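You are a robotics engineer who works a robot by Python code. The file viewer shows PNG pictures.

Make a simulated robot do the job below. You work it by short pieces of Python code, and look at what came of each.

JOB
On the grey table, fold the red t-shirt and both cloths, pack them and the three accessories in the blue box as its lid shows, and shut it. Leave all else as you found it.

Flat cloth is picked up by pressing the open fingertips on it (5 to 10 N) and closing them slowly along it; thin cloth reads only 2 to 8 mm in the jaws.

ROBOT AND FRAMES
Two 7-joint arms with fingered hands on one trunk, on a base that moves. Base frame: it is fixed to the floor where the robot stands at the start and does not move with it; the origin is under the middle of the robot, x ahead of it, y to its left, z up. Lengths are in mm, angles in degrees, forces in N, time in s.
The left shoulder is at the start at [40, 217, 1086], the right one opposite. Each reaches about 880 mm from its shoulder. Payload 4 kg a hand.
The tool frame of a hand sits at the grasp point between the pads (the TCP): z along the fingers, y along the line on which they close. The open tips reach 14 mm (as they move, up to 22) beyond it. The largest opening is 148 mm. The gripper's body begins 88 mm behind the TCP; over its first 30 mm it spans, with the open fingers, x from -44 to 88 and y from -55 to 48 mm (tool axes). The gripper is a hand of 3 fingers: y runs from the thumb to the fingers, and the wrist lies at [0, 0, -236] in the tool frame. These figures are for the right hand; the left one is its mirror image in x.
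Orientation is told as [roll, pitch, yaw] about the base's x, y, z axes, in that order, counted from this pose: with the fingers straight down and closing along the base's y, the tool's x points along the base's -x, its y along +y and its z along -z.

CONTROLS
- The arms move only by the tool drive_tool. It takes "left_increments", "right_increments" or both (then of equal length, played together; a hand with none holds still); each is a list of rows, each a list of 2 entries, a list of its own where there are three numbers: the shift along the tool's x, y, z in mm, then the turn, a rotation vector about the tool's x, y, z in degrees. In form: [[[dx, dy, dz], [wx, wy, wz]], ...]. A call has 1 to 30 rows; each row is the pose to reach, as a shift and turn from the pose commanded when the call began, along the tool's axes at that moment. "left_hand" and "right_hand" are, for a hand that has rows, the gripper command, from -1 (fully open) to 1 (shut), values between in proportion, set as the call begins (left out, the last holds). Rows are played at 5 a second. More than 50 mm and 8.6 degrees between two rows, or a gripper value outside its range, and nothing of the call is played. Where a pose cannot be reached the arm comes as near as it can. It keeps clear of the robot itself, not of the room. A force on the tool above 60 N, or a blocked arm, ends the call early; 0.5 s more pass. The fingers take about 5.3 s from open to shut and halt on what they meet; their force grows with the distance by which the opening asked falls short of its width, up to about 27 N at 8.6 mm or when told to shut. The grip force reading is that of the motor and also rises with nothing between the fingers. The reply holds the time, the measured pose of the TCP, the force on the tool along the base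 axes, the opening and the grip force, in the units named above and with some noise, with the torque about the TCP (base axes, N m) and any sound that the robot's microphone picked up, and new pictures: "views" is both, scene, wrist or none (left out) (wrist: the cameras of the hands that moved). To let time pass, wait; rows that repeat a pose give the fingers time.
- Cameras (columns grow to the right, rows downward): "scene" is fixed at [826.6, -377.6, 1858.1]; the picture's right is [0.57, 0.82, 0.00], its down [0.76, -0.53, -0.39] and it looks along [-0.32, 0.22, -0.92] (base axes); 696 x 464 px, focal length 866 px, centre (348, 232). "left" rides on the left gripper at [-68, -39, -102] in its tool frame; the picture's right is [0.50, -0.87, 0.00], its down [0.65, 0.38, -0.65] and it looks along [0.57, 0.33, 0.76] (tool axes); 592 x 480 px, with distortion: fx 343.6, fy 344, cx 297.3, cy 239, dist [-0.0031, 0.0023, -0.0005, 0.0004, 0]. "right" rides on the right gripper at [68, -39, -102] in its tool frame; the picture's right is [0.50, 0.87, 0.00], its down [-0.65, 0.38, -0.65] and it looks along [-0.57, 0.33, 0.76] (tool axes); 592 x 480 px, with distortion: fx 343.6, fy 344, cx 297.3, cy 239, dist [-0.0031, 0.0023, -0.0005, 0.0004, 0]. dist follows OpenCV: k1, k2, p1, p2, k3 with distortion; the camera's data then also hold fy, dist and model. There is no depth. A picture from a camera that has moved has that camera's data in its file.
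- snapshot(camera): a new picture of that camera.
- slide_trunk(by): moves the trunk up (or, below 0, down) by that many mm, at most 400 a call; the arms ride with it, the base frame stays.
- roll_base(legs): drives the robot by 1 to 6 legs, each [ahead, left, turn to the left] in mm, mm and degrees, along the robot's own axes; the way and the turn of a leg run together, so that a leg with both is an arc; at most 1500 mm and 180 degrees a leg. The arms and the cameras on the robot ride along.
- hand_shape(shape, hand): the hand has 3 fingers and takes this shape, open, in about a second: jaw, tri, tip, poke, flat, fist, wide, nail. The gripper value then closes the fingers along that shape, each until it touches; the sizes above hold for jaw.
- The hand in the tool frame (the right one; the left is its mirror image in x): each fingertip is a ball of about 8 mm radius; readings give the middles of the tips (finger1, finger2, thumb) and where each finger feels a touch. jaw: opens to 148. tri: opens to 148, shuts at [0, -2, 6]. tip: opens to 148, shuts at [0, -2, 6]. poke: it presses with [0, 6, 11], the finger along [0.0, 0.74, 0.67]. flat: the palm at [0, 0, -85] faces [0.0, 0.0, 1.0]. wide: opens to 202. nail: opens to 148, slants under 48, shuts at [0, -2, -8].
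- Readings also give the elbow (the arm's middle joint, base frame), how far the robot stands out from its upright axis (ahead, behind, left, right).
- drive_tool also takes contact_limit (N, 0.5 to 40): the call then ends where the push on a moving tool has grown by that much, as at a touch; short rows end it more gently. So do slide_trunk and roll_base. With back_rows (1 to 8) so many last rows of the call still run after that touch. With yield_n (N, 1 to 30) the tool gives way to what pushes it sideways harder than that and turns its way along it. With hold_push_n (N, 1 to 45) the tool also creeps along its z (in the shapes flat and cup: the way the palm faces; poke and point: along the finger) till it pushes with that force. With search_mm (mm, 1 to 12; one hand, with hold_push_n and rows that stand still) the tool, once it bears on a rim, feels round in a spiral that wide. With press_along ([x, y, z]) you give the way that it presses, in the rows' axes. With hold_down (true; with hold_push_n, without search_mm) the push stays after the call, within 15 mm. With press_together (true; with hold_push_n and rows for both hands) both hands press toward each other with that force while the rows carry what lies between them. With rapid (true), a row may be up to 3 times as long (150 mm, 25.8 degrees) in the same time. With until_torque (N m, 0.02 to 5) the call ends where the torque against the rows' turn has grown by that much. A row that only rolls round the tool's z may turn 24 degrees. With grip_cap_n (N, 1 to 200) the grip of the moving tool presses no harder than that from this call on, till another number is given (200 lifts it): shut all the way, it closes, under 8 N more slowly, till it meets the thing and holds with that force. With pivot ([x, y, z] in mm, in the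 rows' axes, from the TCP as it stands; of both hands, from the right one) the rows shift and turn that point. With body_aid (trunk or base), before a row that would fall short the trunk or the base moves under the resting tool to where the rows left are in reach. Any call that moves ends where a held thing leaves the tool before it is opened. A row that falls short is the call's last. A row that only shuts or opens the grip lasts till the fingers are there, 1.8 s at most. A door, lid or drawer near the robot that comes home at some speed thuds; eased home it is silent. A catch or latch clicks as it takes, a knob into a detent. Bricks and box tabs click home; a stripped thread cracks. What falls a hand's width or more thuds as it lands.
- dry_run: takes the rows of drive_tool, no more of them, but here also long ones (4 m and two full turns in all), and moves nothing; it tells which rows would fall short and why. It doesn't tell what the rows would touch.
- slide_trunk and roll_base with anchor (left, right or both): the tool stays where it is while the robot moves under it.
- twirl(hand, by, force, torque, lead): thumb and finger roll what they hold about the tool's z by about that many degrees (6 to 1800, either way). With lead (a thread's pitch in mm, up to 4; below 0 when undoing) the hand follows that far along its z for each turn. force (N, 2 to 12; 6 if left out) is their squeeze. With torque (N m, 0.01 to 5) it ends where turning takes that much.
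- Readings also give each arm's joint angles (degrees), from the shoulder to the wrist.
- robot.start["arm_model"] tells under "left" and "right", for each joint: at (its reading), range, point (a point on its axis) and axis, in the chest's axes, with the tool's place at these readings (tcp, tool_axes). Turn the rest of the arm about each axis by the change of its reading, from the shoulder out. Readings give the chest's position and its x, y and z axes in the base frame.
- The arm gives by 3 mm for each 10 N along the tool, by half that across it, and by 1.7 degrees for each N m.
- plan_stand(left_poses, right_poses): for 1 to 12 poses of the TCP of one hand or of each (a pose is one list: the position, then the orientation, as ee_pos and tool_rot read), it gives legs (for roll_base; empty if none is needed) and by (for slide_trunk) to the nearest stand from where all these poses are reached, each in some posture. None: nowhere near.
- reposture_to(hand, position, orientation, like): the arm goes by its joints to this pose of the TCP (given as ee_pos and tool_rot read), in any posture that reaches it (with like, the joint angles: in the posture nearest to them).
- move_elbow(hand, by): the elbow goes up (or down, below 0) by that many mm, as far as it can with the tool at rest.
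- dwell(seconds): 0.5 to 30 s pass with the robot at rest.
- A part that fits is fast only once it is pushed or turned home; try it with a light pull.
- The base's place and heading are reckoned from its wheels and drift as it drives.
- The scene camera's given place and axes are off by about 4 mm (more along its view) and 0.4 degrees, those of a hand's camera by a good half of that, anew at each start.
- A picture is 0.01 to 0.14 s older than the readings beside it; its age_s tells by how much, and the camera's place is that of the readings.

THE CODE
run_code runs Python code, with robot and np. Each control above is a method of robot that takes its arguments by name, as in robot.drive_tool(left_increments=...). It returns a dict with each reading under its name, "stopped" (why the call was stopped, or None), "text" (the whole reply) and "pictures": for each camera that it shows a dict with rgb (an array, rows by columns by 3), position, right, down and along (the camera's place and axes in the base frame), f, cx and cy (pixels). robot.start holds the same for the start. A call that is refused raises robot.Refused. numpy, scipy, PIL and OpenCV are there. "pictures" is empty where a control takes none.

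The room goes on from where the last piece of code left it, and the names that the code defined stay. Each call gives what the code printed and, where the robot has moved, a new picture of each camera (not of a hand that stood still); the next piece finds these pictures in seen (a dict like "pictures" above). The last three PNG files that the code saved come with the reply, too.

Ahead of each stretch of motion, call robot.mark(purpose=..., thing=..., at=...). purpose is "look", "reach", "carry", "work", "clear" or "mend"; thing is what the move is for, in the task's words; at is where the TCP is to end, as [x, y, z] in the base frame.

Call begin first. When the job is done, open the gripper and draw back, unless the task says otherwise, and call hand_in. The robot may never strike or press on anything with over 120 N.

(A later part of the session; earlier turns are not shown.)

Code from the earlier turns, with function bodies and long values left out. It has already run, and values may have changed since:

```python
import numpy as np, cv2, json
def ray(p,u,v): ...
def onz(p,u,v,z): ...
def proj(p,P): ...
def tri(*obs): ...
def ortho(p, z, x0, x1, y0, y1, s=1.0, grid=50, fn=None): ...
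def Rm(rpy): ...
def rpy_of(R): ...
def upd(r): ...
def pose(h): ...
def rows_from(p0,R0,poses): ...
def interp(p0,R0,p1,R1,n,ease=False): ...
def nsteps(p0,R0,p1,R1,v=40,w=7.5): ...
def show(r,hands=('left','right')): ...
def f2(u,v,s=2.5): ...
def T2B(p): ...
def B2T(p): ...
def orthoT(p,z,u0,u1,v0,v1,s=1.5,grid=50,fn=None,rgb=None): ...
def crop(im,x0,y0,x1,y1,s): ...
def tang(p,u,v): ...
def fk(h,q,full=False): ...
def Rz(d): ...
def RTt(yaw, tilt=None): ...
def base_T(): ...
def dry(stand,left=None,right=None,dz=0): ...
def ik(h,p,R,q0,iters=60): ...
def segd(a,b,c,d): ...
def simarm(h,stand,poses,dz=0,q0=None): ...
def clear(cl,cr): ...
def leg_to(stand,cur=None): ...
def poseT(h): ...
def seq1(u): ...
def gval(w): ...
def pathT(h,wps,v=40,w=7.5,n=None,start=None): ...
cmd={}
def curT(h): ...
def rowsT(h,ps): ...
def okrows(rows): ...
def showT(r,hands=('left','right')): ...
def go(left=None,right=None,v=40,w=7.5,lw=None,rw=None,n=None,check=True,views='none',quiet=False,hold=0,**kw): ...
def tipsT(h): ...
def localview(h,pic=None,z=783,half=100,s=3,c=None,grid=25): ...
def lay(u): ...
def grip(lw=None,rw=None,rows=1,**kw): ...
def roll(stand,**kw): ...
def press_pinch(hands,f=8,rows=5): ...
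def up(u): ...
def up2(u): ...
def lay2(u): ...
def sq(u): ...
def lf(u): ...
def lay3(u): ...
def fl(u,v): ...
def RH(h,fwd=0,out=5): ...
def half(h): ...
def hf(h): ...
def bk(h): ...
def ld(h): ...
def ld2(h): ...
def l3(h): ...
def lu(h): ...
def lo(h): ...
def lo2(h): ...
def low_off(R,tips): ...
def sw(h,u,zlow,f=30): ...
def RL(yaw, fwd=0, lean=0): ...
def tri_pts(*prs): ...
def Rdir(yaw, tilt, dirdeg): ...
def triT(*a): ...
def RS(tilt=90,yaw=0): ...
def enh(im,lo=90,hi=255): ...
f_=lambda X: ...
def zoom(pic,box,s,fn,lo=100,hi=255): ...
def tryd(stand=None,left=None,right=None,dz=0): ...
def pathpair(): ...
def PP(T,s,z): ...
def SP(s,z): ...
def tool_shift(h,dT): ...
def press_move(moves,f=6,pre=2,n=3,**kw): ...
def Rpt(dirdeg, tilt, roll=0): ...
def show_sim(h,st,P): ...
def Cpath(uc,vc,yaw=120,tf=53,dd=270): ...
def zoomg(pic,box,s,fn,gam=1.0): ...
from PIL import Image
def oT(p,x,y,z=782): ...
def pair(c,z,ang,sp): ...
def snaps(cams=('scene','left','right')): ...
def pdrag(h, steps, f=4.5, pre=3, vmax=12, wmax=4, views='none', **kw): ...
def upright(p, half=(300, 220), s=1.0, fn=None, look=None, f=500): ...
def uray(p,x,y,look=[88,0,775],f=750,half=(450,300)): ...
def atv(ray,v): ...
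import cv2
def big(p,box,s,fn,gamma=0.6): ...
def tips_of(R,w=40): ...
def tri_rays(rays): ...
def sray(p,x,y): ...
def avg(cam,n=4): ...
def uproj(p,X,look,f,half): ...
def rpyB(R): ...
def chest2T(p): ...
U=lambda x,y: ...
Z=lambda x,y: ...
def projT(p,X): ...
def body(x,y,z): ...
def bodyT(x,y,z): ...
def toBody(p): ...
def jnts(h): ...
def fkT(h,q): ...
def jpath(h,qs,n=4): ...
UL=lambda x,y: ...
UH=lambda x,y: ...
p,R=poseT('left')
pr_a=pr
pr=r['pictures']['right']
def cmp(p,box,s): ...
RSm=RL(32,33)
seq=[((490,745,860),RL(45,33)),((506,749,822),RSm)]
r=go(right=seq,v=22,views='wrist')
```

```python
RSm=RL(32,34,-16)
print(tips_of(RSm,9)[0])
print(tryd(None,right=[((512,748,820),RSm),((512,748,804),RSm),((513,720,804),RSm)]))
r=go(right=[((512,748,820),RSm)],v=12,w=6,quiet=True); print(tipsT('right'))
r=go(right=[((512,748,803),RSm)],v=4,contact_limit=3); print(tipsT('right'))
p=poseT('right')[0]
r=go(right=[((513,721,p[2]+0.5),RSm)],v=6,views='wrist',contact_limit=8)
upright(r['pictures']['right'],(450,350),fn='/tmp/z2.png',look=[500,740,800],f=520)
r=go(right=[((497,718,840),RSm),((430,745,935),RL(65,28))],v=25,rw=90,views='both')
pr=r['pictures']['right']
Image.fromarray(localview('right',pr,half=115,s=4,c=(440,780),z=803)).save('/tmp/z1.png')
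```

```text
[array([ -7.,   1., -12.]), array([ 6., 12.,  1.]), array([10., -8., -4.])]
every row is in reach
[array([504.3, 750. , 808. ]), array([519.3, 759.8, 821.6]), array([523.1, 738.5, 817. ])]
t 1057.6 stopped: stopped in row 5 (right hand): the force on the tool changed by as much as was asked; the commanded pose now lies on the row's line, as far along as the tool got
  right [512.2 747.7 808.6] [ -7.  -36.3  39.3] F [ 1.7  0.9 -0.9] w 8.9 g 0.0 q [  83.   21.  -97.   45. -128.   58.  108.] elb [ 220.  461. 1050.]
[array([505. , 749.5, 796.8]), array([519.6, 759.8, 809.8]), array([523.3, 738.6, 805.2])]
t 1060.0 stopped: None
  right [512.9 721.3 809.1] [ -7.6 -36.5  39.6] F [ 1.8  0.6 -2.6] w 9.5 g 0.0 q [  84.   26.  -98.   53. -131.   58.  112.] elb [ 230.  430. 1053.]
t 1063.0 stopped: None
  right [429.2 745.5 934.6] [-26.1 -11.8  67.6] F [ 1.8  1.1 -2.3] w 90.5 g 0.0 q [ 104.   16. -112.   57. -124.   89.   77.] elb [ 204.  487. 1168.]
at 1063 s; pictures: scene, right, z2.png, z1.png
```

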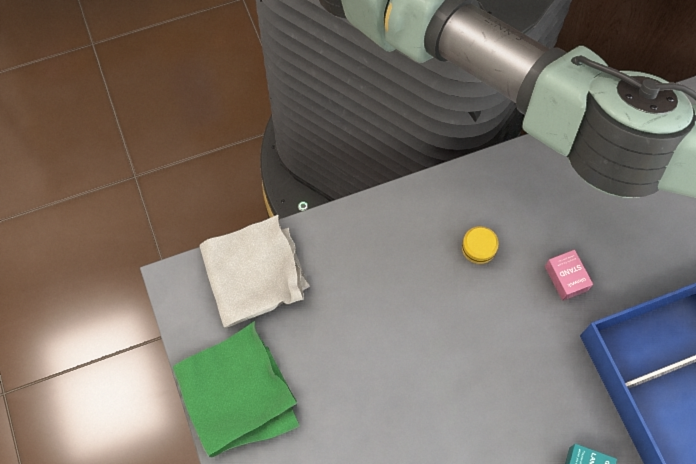

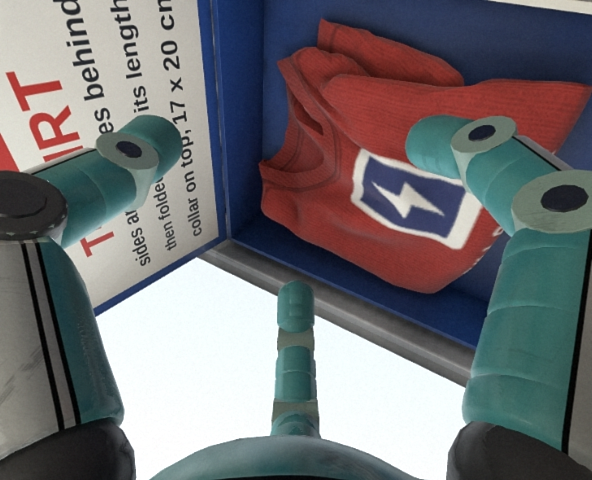

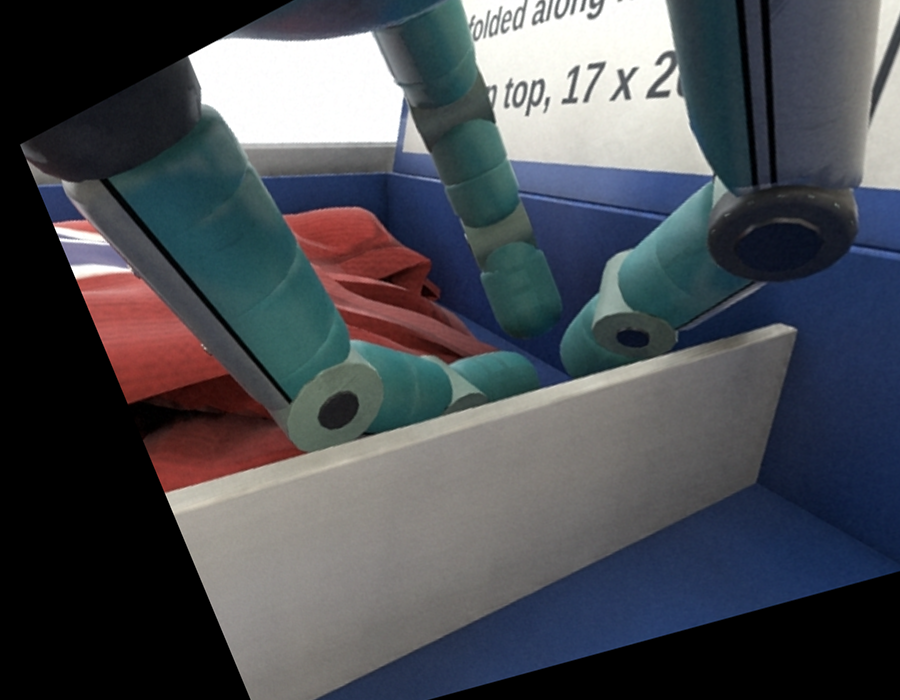

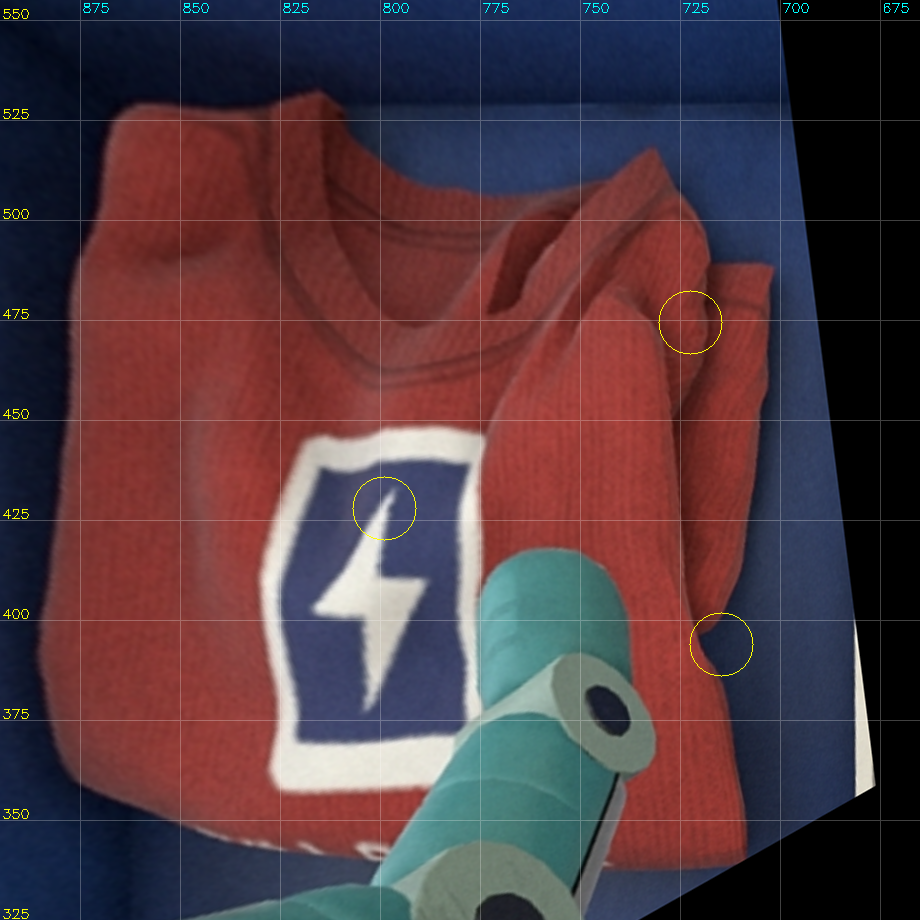

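```python
st=(-320,-10,35)
seqW=[((100,160,900),RL(60)),((66,150,805),RL(60)),((68,30,800),RL(60)),((68,30,845),RL(58)),((68,-20,880),Rpt(115,25)),((68,-85,850),RS(60)),((68,-95,782),RS(90)),((68,-15,800),RS(90)),((68,30,880),RS(40)),((90,90,930),RS(0)),((250,200,960),RL(90,25))]
print(tryd(st,right=seqW)); show_sim('right',st,seqW)
st=(-400,30,35)
print(tryd(st,right=seqW)); show_sim('right',st,seqW)
```

```text
right hand would fall short: row 9, 10, 11 (row 9: the arm can't take that pose from this posture; short by 50.0 mm and 29.0 degrees; another posture of the arm reaches the last pose; with body_aid the robot looks for a place from which the rows are in reach)
     [100 160 900] [102, 30, -99, 112, -112, 101, 115] 0.0 elb [194, -102, 1161] wr [100, 160, 1136]
     [ 66 150 805] [92, 28, -103, 118, -123, 94, 127] 0.0 elb [198, -90, 1098] wr [66, 150, 1041]
     [ 68  30 800] [93, 47, -107, 137, -128, 93, 128] 0.0 elb [202, -207, 1098] wr [68, 30, 1036]
     [ 68  30 845] [98, 47, -104, 138, -121, 97, 127] 0.0 elb [200, -212, 1126] wr [68, 30, 1081]
     [ 68 -20 880] [90, 78, -91, 142, -105, 78, 141] 4.0 elb [125, -389, 1095] wr [112, -110, 1094]
     [ 68 -85 850] [88, 112, -122, 139, -59, 26, 100] 0.0 elb [-57, -512, 1082] wr [68, -289, 968]
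     [ 68 -95 782] [141, 145, -145, 111, -69, 79, 61] 72.0 elb [-167, -437, 854] wr [99, -355, 830]
     [ 68 -15 800] [148, 145, -145, 123, -78, 66, 78] 135.8 elb [-141, -419, 835] wr [108, -301, 884]
     [ 68  30 880] [87, 80, -96, 142, -126, 57, 170] 92.5 elb [117, -398, 1086] wr [112, -120, 1058]
     [ 90  90 930] [95, 40, -81, 124, -121, 121, 169] 0.0 elb [203, -162, 1124] wr [90, 90, 1166]
     [250 200 960] [112, 24, -109, 95, -127, 103, 72] 0.1 elb [174, -75, 1214] wr [150, 200, 1174]
every row is in reach
     [100 160 900] [104, 38, -103, 105, -111, 100, 99] 0.0 elb [118, -117, 1164] wr [100, 160, 1136]
     [ 66 150 805] [94, 39, -106, 113, -119, 91, 112] 0.0 elb [124, -115, 1106] wr [66, 150, 1041]
     [ 68  30 800] [96, 58, -110, 127, -123, 91, 107] 0.0 elb [105, -238, 1106] wr [68, 30, 1036]
     [ 68  30 845] [102, 59, -108, 128, -119, 96, 106] 0.0 elb [102, -243, 1129] wr [68, 30, 1081]
     [ 68 -20 880] [97, 84, -98, 126, -97, 82, 116] 0.0 elb [22, -375, 1099] wr [110, -110, 1094]
     [ 68 -85 850] [97, 111, -121, 122, -52, 45, 86] 0.0 elb [-125, -467, 1065] wr [68, -289, 968]
     [ 68 -95 782] [71, 82, -145, 94, 15, 88, -18] 0.2 elb [9, -384, 1050] wr [68, -331, 782]
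     [ 68 -15 800] [76, 79, -143, 105, 27, 72, -15] 0.0 elb [26, -367, 1051] wr [68, -251, 800]
     [ 68  30 880] [77, 87, -85, 135, -103, 53, 156] 0.0 elb [4, -392, 1087] wr [68, -121, 1061]
     [ 90  90 930] [101, 50, -91, 116, -118, 114, 153] 0.0 elb [115, -187, 1144] wr [90, 90, 1166]
     [250 200 960] [111, 30, -112, 87, -125, 97, 61] 0.1 elb [104, -74, 1205] wr [150, 200, 1174]
at 1063 s; pictures: scene
```

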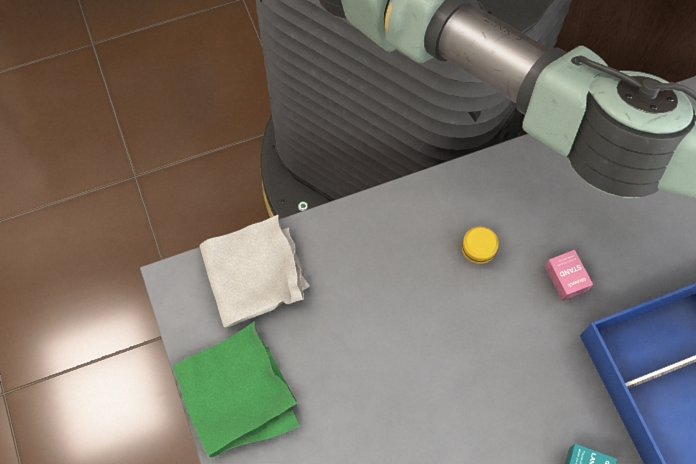

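```python
st=(-415,125,5)
print(tryd(st,right=seqW))
def carry_pose(p,R,st):
    # pose now that becomes (p,R) after rolling to stand st
    b=base_T(); d=np.radians(b[2]-st[2]); Rz_=np.array([[np.cos(d),-np.sin(d),0],[np.sin(d),np.cos(d),0],[0,0,1]])
    q=Rz_@(np.array(p,float)-np.array([st[0],st[1],0]))+np.array([b[0],b[1],0])
    return q,Rz_@R
robot.mark(purpose='reach',thing='white cloth',at=T2B([66,150,810]).tolist())
q=carry_pose((75,150,905),RL(55),st); print(q[0])
r=go(right=[q],rw=76,v=45,w=8)
r=roll(st)
S=snaps(('right',))
Image.fromarray(localview('right',S['right'],half=110,s=4,c=(75,130),z=790)).save('/tmp/z1.png')
```

```text
every row is in reach
[132.3 769.7 905. ]
t 1065.2 stopped: None
  right [131.6 771.1 902.6] [-0.5  0.2 84.9] F [ 1.5  0.1 -1.5] w 75.9 g 0.0 q [ 103.   14. -101.   92. -108.  100.   85.] elb [ 198.  501. 1170.]
t 1068.2 stopped: None
  left [-518.   475.9  366.8] [-14.4  13.6 136.8] F [0.1 2.5 0.1] w 19.7 g 0.0 q [-52.  22.  -5.  72. -50.   3. -66.] elb [-660.  443.  861.]
  right [ 74.9 143.9 903. ] [-0.5  0.1 55.2] F [ 0.5 -0.5 -2.2] w 75.9 g 0.1 q [ 103.   14. -100.   92. -108.  100.   85.] elb [  -1. -123. 1170.]
base [-417.2  118.5    5.3]
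at 1068 s; pictures: scene, right, left, z1.png
```

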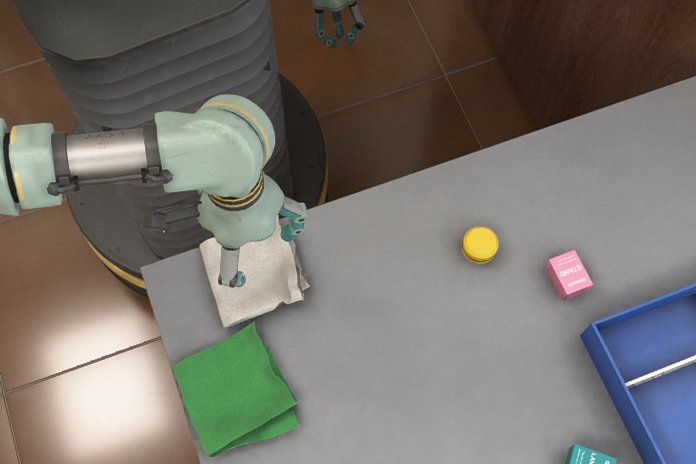

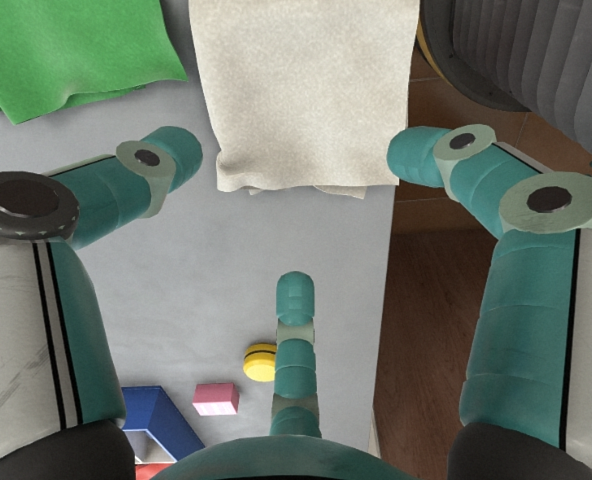

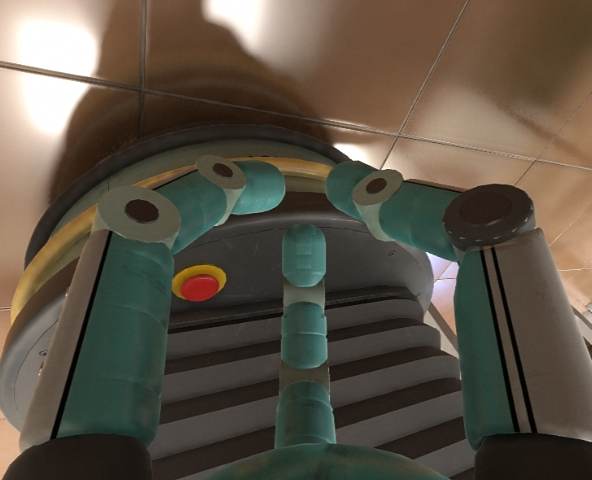

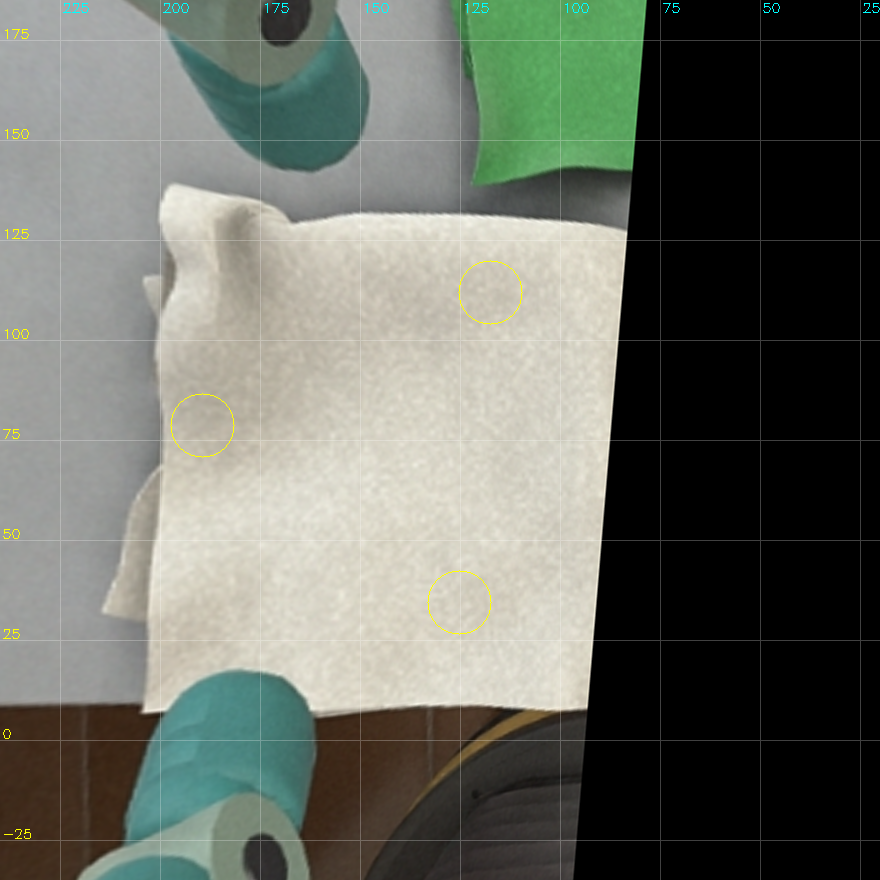

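```python
r=go(right=[((69,156,840),RL(60)),((69,156,804),RL(60))],rw=66,v=22,quiet=True); print(tipsT('right'))
robot.mark(purpose='work',thing='white cloth',at=T2B([67,44,798]).tolist())
r=pdrag('right',[(-2,-112,0)],f=4.5,pre=4,vmax=10,views='both')
a=orthoT(r['pictures']['scene'],784,-20,200,-60,200,3,25,fn='/tmp/o1.png')
print(tipsT('right'))
```

```text
[array([ 34.7, 136.7, 799.5]), array([ 69.5, 197.1, 799.2]), array([105.4, 137.2, 798.6])]
t 1073.7 stopped: None
  right [ 67.   45.3 796.3] [ 0.1  0.2 60.1] F [1.5 0.9 3.3] w 65.6 g 0.0 q [  94.   28. -107.  103. -116.   89.   83.] elb [ -11. -213. 1106.]
[array([ 29.5,  23.6, 790.1]), array([ 67.9,  86.4, 790.3]), array([103. ,  25.8, 790.6])]
at 1074 s; pictures: scene, right, o1.png
```

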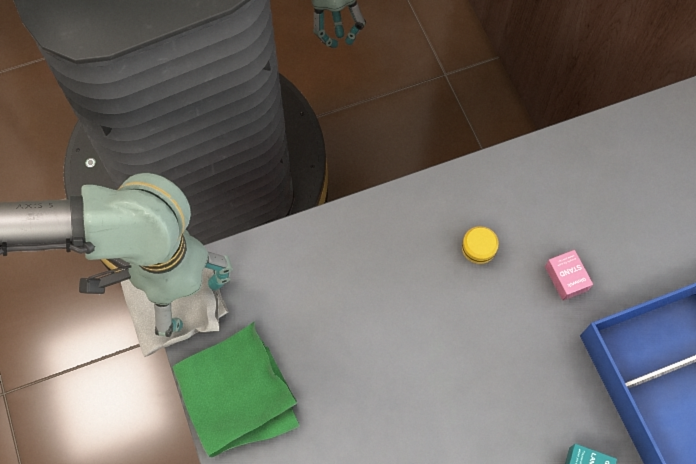

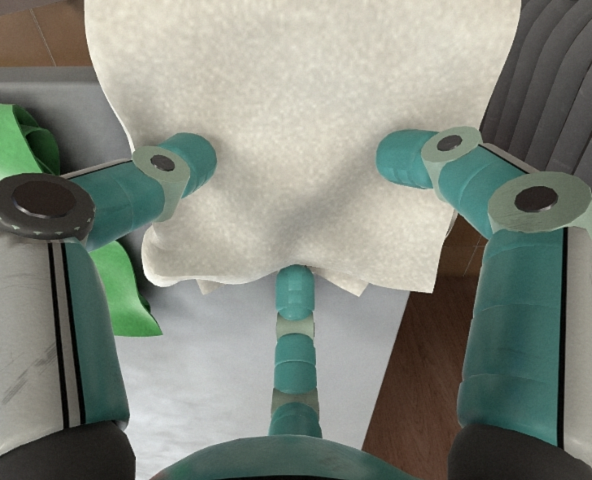

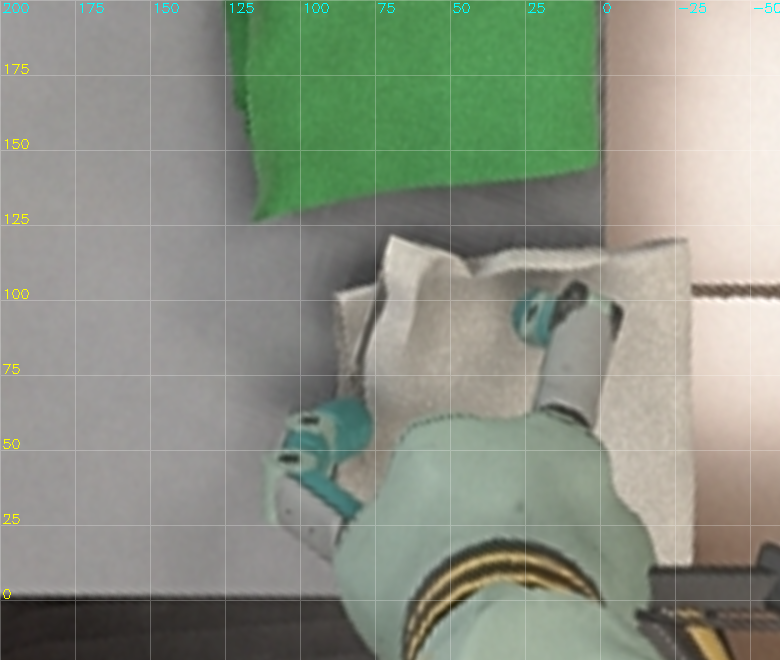

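```python
r=pdrag('right',[(0,-6,0)],f=4.5,pre=0,vmax=4)
robot.mark(purpose='reach',thing='white cloth',at=T2B([68,-14,795]).tolist())
p=poseT('right')[0]
seq=[((p[0],p[1],840),RL(58)),((68,-20,875),Rpt(115,25)),((68,-80,850),RS(60)),((67,-78,788),RS(90))]
print(tryd(None,right=seq))
r=go(right=seq,v=35,w=8,views='both')
pr=r['pictures']['right']
upright(pr,(450,300),fn='/tmp/z1.png',look=[68,0,780],f=750)
a=orthoT(r['pictures']['scene'],784,-20,200,-60,200,3,25,fn='/tmp/o1.png')
```

```text
t 1074.6 stopped: None
  right [ 66.9  39.6 796.3] [ 0.1  0.3 60.1] F [0.9 1.5 5.3] w 65.1 g 0.0 q [  94.   29. -107.  104. -116.   89.   83.] elb [ -13. -218. 1107.]
every row is in reach
t 1079.8 stopped: None
  right [ 66.7 -79.1 784.6] [90.2 -0.2 -0.3] F [ 2.5 -2.7 -3. ] w 65.9 g 0.1 q [ 40.  55. -68.  69. -36.  88.  35.] elb [-173. -363.  923.]
at 1080 s; pictures: scene, right, z1.png, o1.png
```

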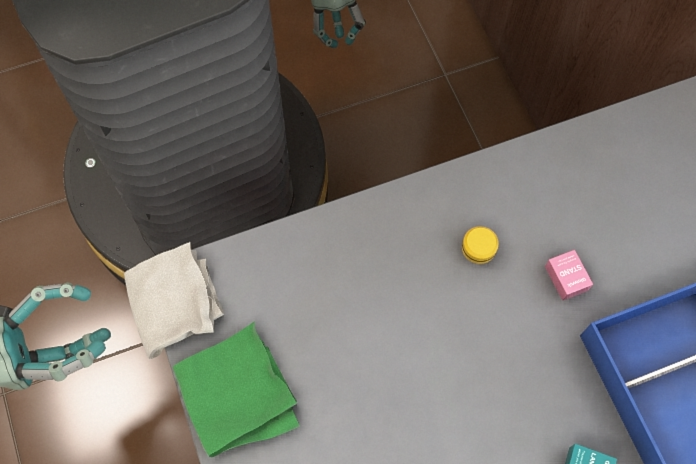

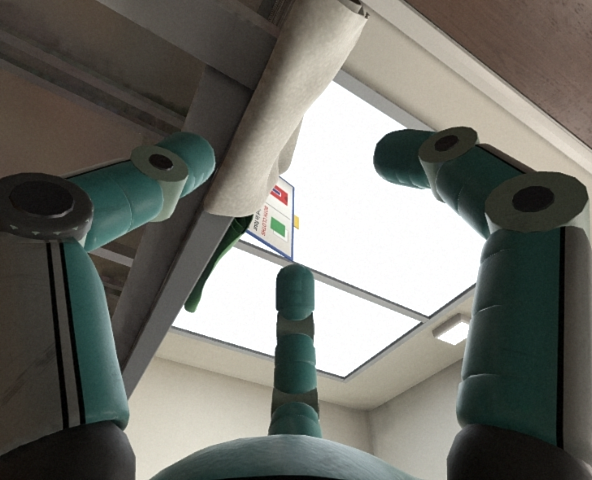

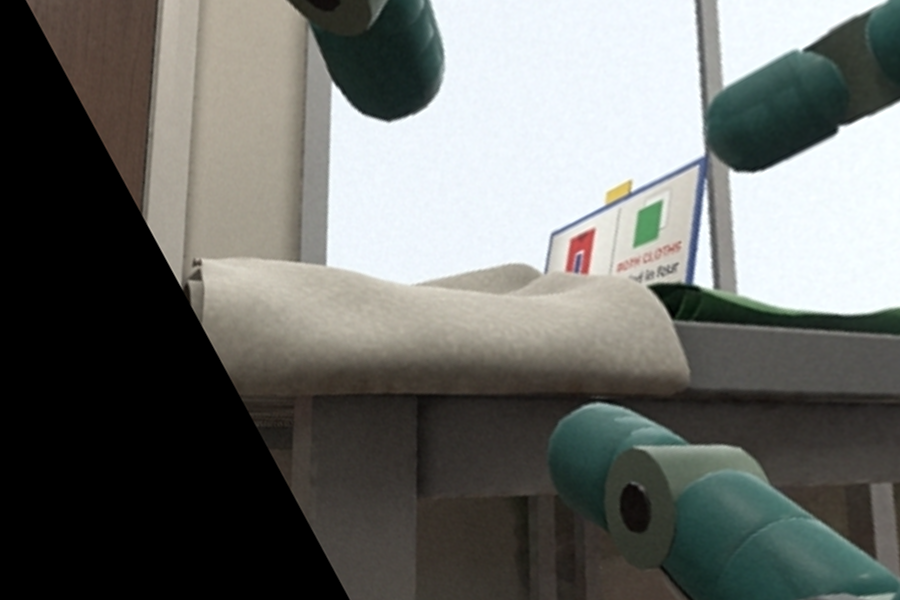

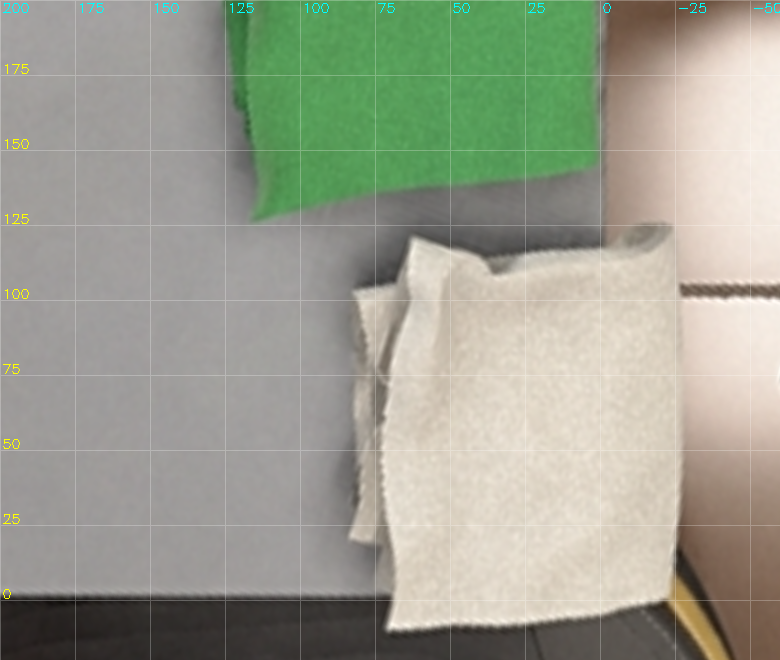

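```python
r=go(right=[((68,-40,790),RS(90)),((68,-12.5,790),RS(90))],v=12,contact_limit=5,views='wrist'); print(tipsT('right'))
upright(r['pictures']['right'],(450,300),fn='/tmp/z2.png',look=[68,0,780],f=600)
robot.mark(purpose='work',thing='white cloth',at=T2B([68,-14,792]).tolist())
rows=[[[0,4*(i+1)/12,0],[0,0,0]] for i in range(12)]+[[[0,4,0],[0,0,0]]]*2
r=robot.drive_tool(right_increments=rows,right_hand=1,views='both'); upd(r); cmd.pop('right',None); showT(r,['right'])
print(tipsT('right'))
upright(r['pictures']['right'],(450,300),fn='/tmp/z1.png',look=[68,-5,785],f=650)
zoom(r['pictures']['scene'],(60,210,340,400),3.2,'/tmp/z3.png',0)
```

```text
t 1083.0 stopped: None
  right [ 67.7 -13.3 786.9] [90.3 -0.2 -0.2] F [ 2.2 -2.4 -2.8] w 65.9 g 0.0 q [ 41.  52. -69.  77. -31.  74.  41.] elb [-162. -349.  914.]
[array([ 32. ,  -6.9, 806.9]), array([103.8,  -7.7, 806.8]), array([ 68.9,  -7.5, 746. ])]
t 1089.2 stopped: None
  right [ 68.3 -13.6 793.2] [90.4 -0.2 -0.2] F [ 2.9 -2.2 -0.3] w 10.8 g 26.6 q [ 42.  52. -69.  77. -31.  74.  42.] elb [-162. -351.  917.]
[array([ 62.2,  -8.9, 788.3]), array([ 72.,  -9., 787.]), array([ 68.1,  -9.4, 772.9])]
at 1089 s; pictures: scene, right, z2.png, z1.png, z3.png
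```

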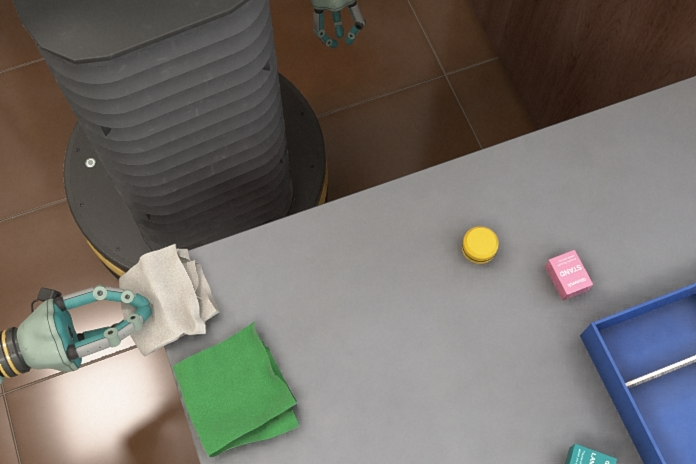

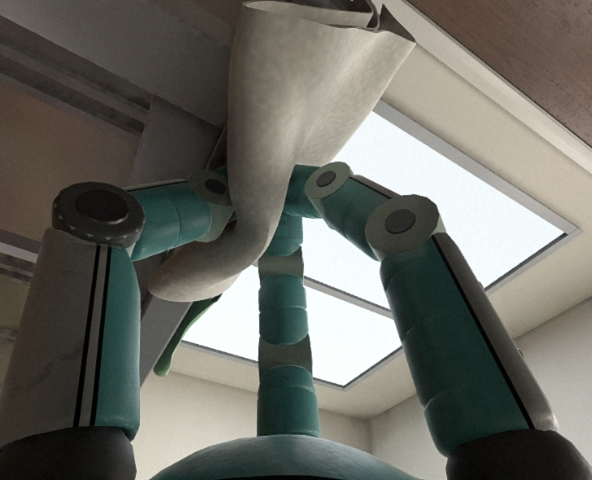

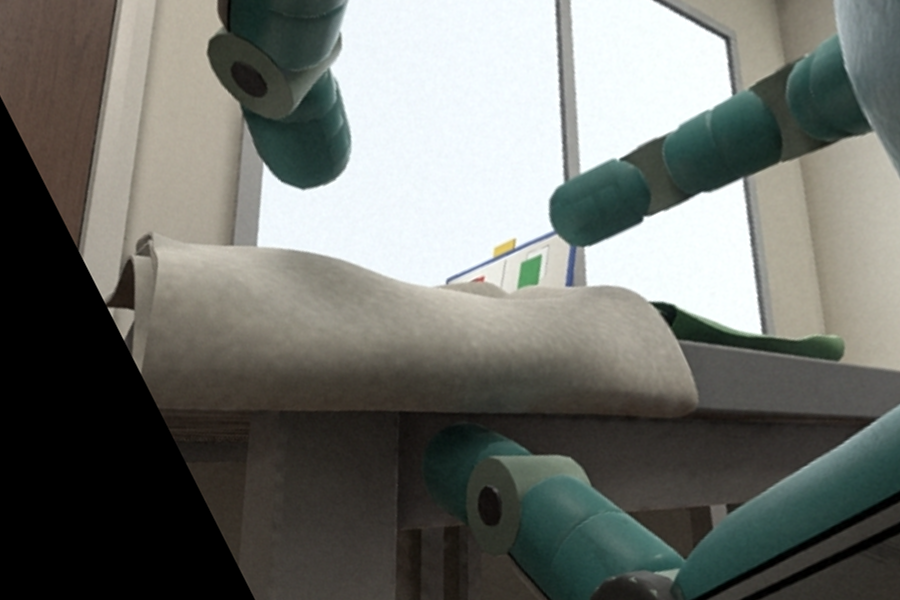

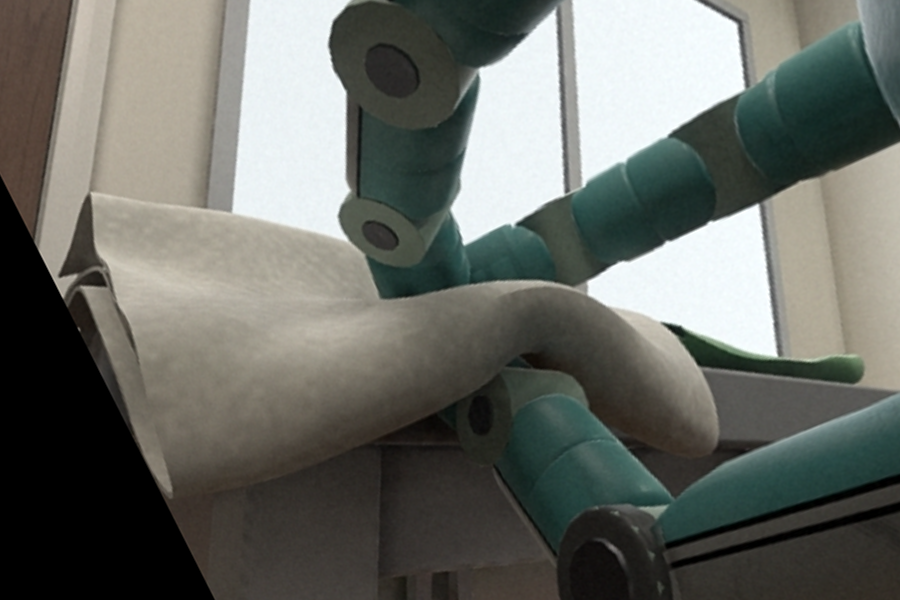

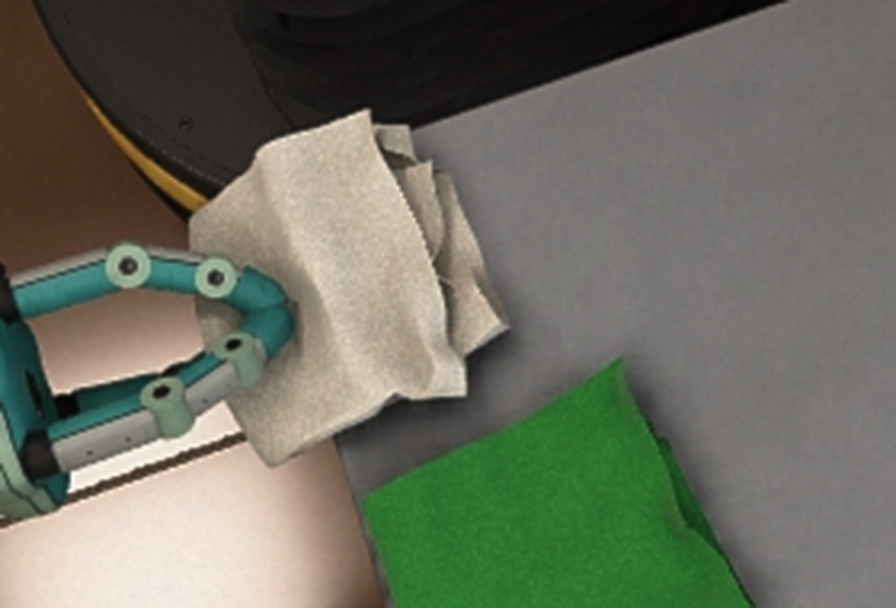

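```python
robot.mark(purpose='carry',thing='white cloth',at=T2B([435,595,826]).tolist())
r=go(right=[((68,-14,808),RS(88)),((70,5,835),RS(72))],v=10,w=6,views='both'); print(tipsT('right'))
zoom(r['pictures']['scene'],(60,210,340,400),3.2,'/tmp/z3.png',0)
```

```text
t 1091.0 stopped: None
  right [ 69.8   5.3 832.5] [71.9 -0.1  0.1] F [ 1.3 -1.1 -3.3] w 10.8 g 26.7 q [ 58.  59. -78.  95. -43.  54.  73.] elb [-148. -376.  985.]
[array([ 63.7,   8.1, 826.4]), array([ 73.4,   7.7, 825.2]), array([ 69.5,   2.9, 811.9])]
at 1091 s; pictures: scene, right, z3.png
```

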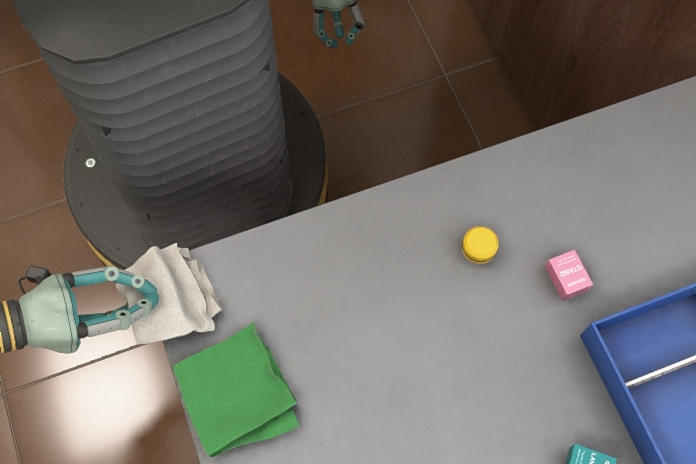

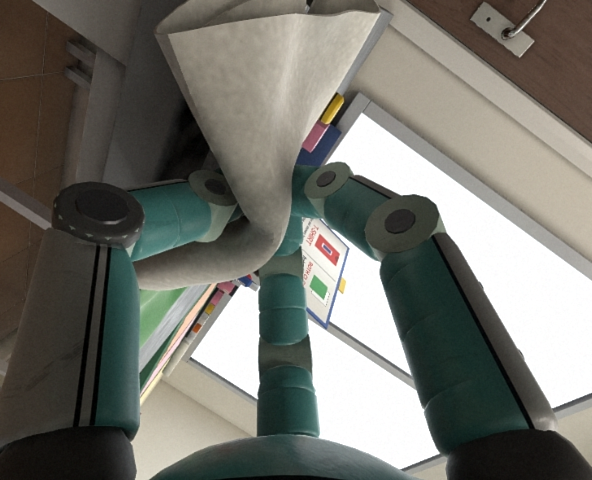

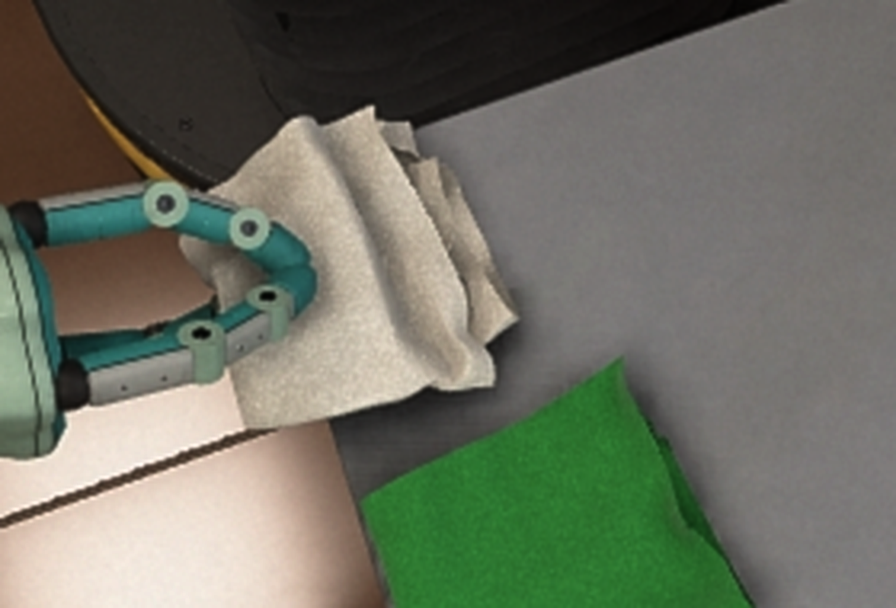

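```python
stB=(-285,500,35)
q=carry_pose((340,595,950),RL(90,32),stB); print(q[0])
seq=[((72,30,870),RS(45)),((80,60,915),RS(15)),((110,40,945),RL(15,8)),q]
print(tryd(None,right=seq))
r=go(right=seq,v=22,w=6,hold=2,views='both')
zoom(r['pictures']['scene'],(0,200,300,464),3,'/tmp/z3.png',0)
```

```text
[ 172.7 -108.7  950. ]
every row is in reach
t 1096.4 stopped: None
  right [ 172.  -107.5  948. ] [-31.9   0.   60.2] F [ 2.   0.1 -2.3] w 11.1 g 26.7 q [ 124.   36. -128.  109. -127.   86.   81.] elb [ -74. -268. 1249.]
at 1096 s; pictures: scene, right, z3.png
```

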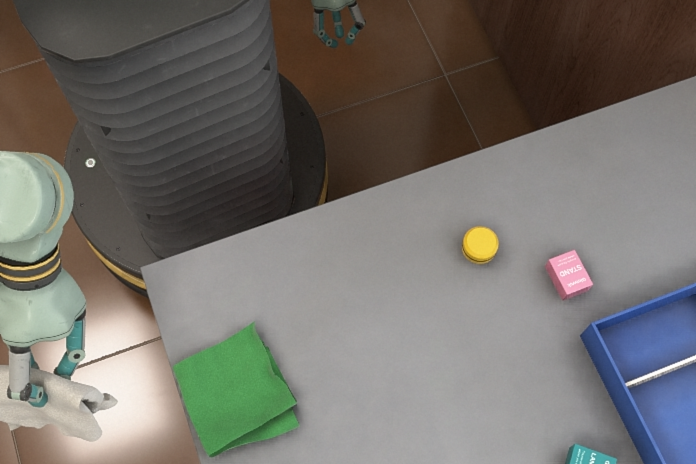

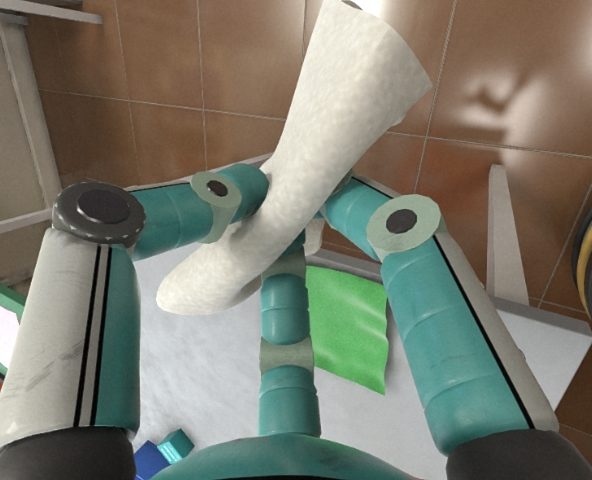

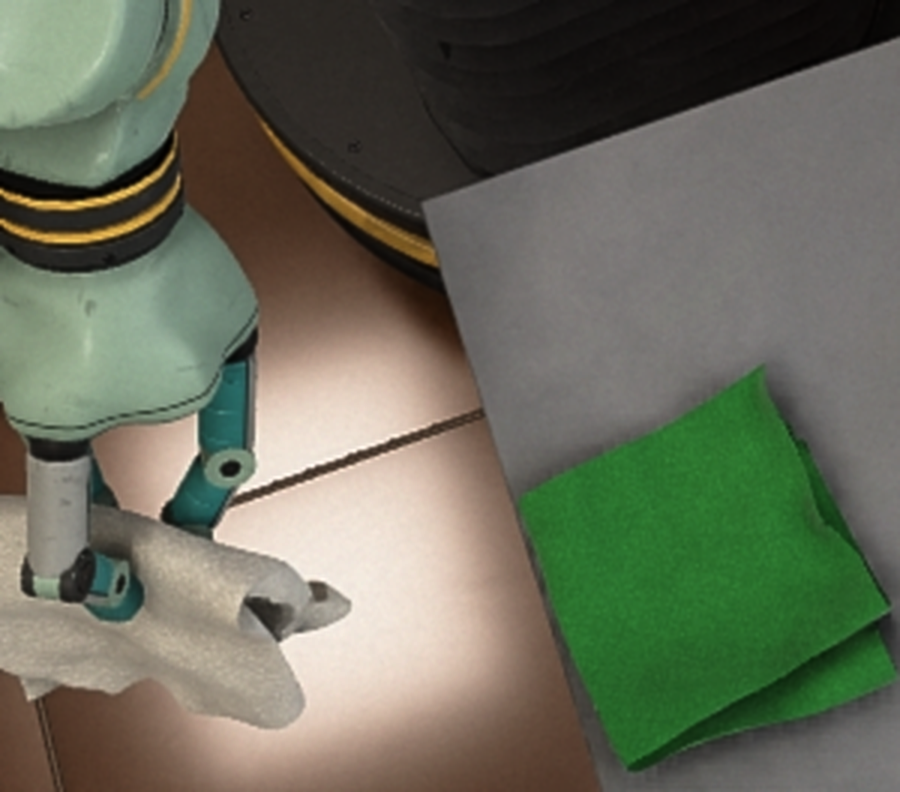

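```python
r=roll(stB)
pr=avg('right'); ps=r['pictures']['scene']
Image.fromarray(np.clip(255*(pr['rgb']/255)**0.7,0,255).astype('uint8')).resize((1184,960),Image.BICUBIC).save('/tmp/z1.png')
```

```text
t 1100.0 stopped: None
  left [-550.9  752.6  366.9] [-14.5  13.6 166.6] F [-0.4  2.6  0.2] w 19.7 g 0.1 q [-52.  22.  -5.  72. -50.   3. -66.] elb [-657.  653.  861.]
  right [337.7 589.8 948.2] [-32.    0.1  90. ] F [ 1.6  0.9 -1.9] w 11.1 g 27.4 q [ 124.   36. -129.  109. -127.   86.   81.] elb [ 204.  329. 1249.]
base [-288.8  491.1   35.1]
at 1100 s; pictures: scene, right, left, z1.png
```

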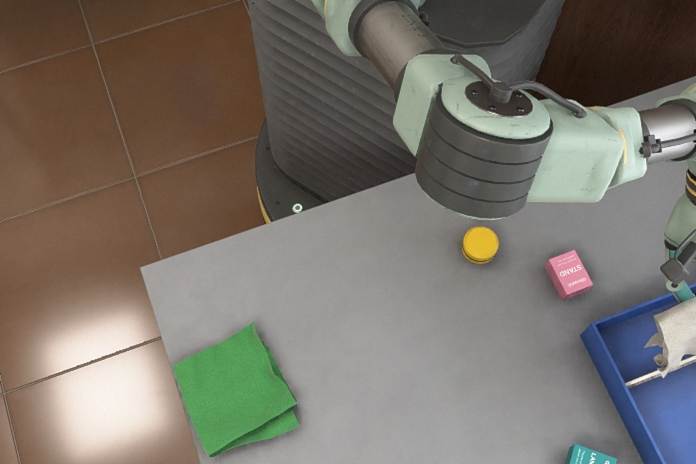

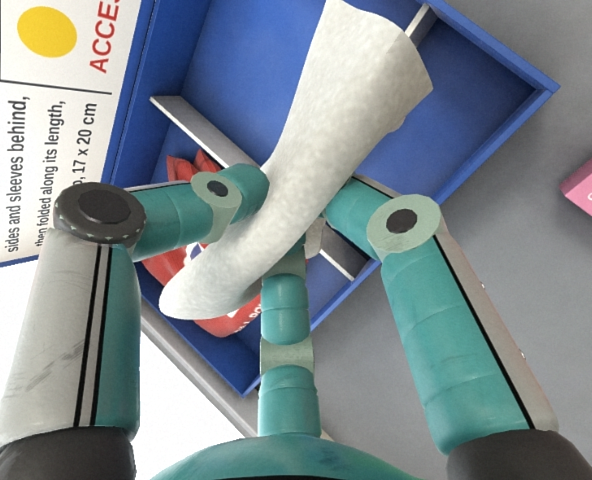

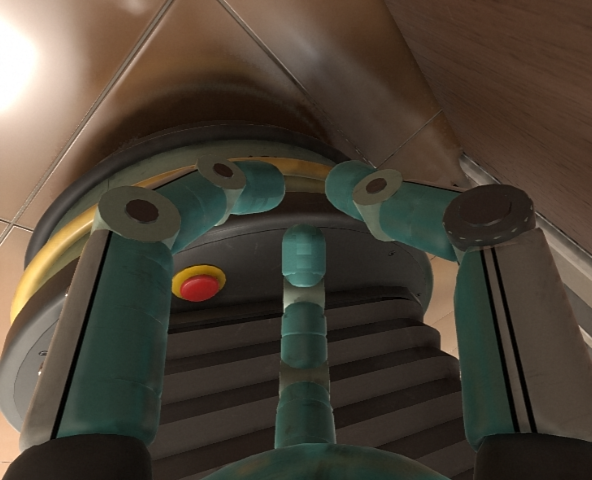

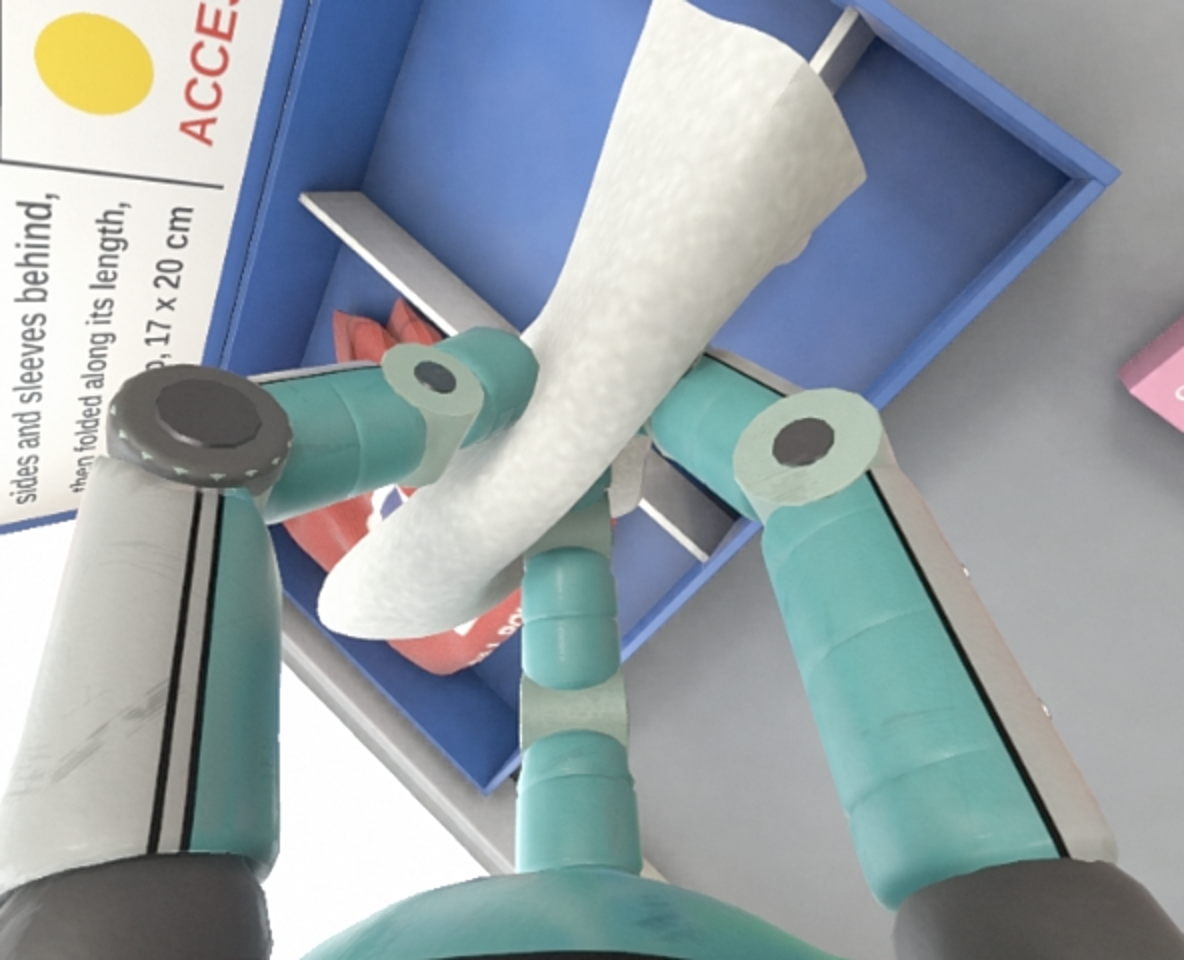

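```python
H=lambda x,y,z: oT(pr,(x+.5)/2-.5,(y+.5)/2-.5,z).tolist()
print('near-right rim outer',H(1119,173,836),'inner',H(1077,180,836))
print('cross divider right end',H(850,12,820),H(818,68,820))
print('long divider far',H(300,197,820),'floor far',H(362,194,784),'near',H(705,560,820))
print('near-left rim',H(487,793,836))
print('spine right end',H(865,175,965),H(660,0,940),'left end',H(322,600,950),H(322,600,965))
zoom(ps,(570,260,696,464),4.5,'/tmp/z2.png',0)
```

```text
near-right rim outer [293.8, 504.4, 836.0] inner [299.7, 510.3, 836.0]
cross divider right end [375.4, 509.8, 820.0] [373.9, 524.6, 820.0]
long divider far [536.8, 680.3, 820.0] floor far [535.5, 678.6, 784.0] near [296.6, 678.9, 820.0]
near-left rim [291.9, 879.1, 836.0]
spine right end [327.4, 528.5, 965.0] [371.4, 528.7, 940.0] left end [372.2, 685.2, 950.0] [364.4, 662.1, 965.0]
at 1100 s; pictures: z2.png
```

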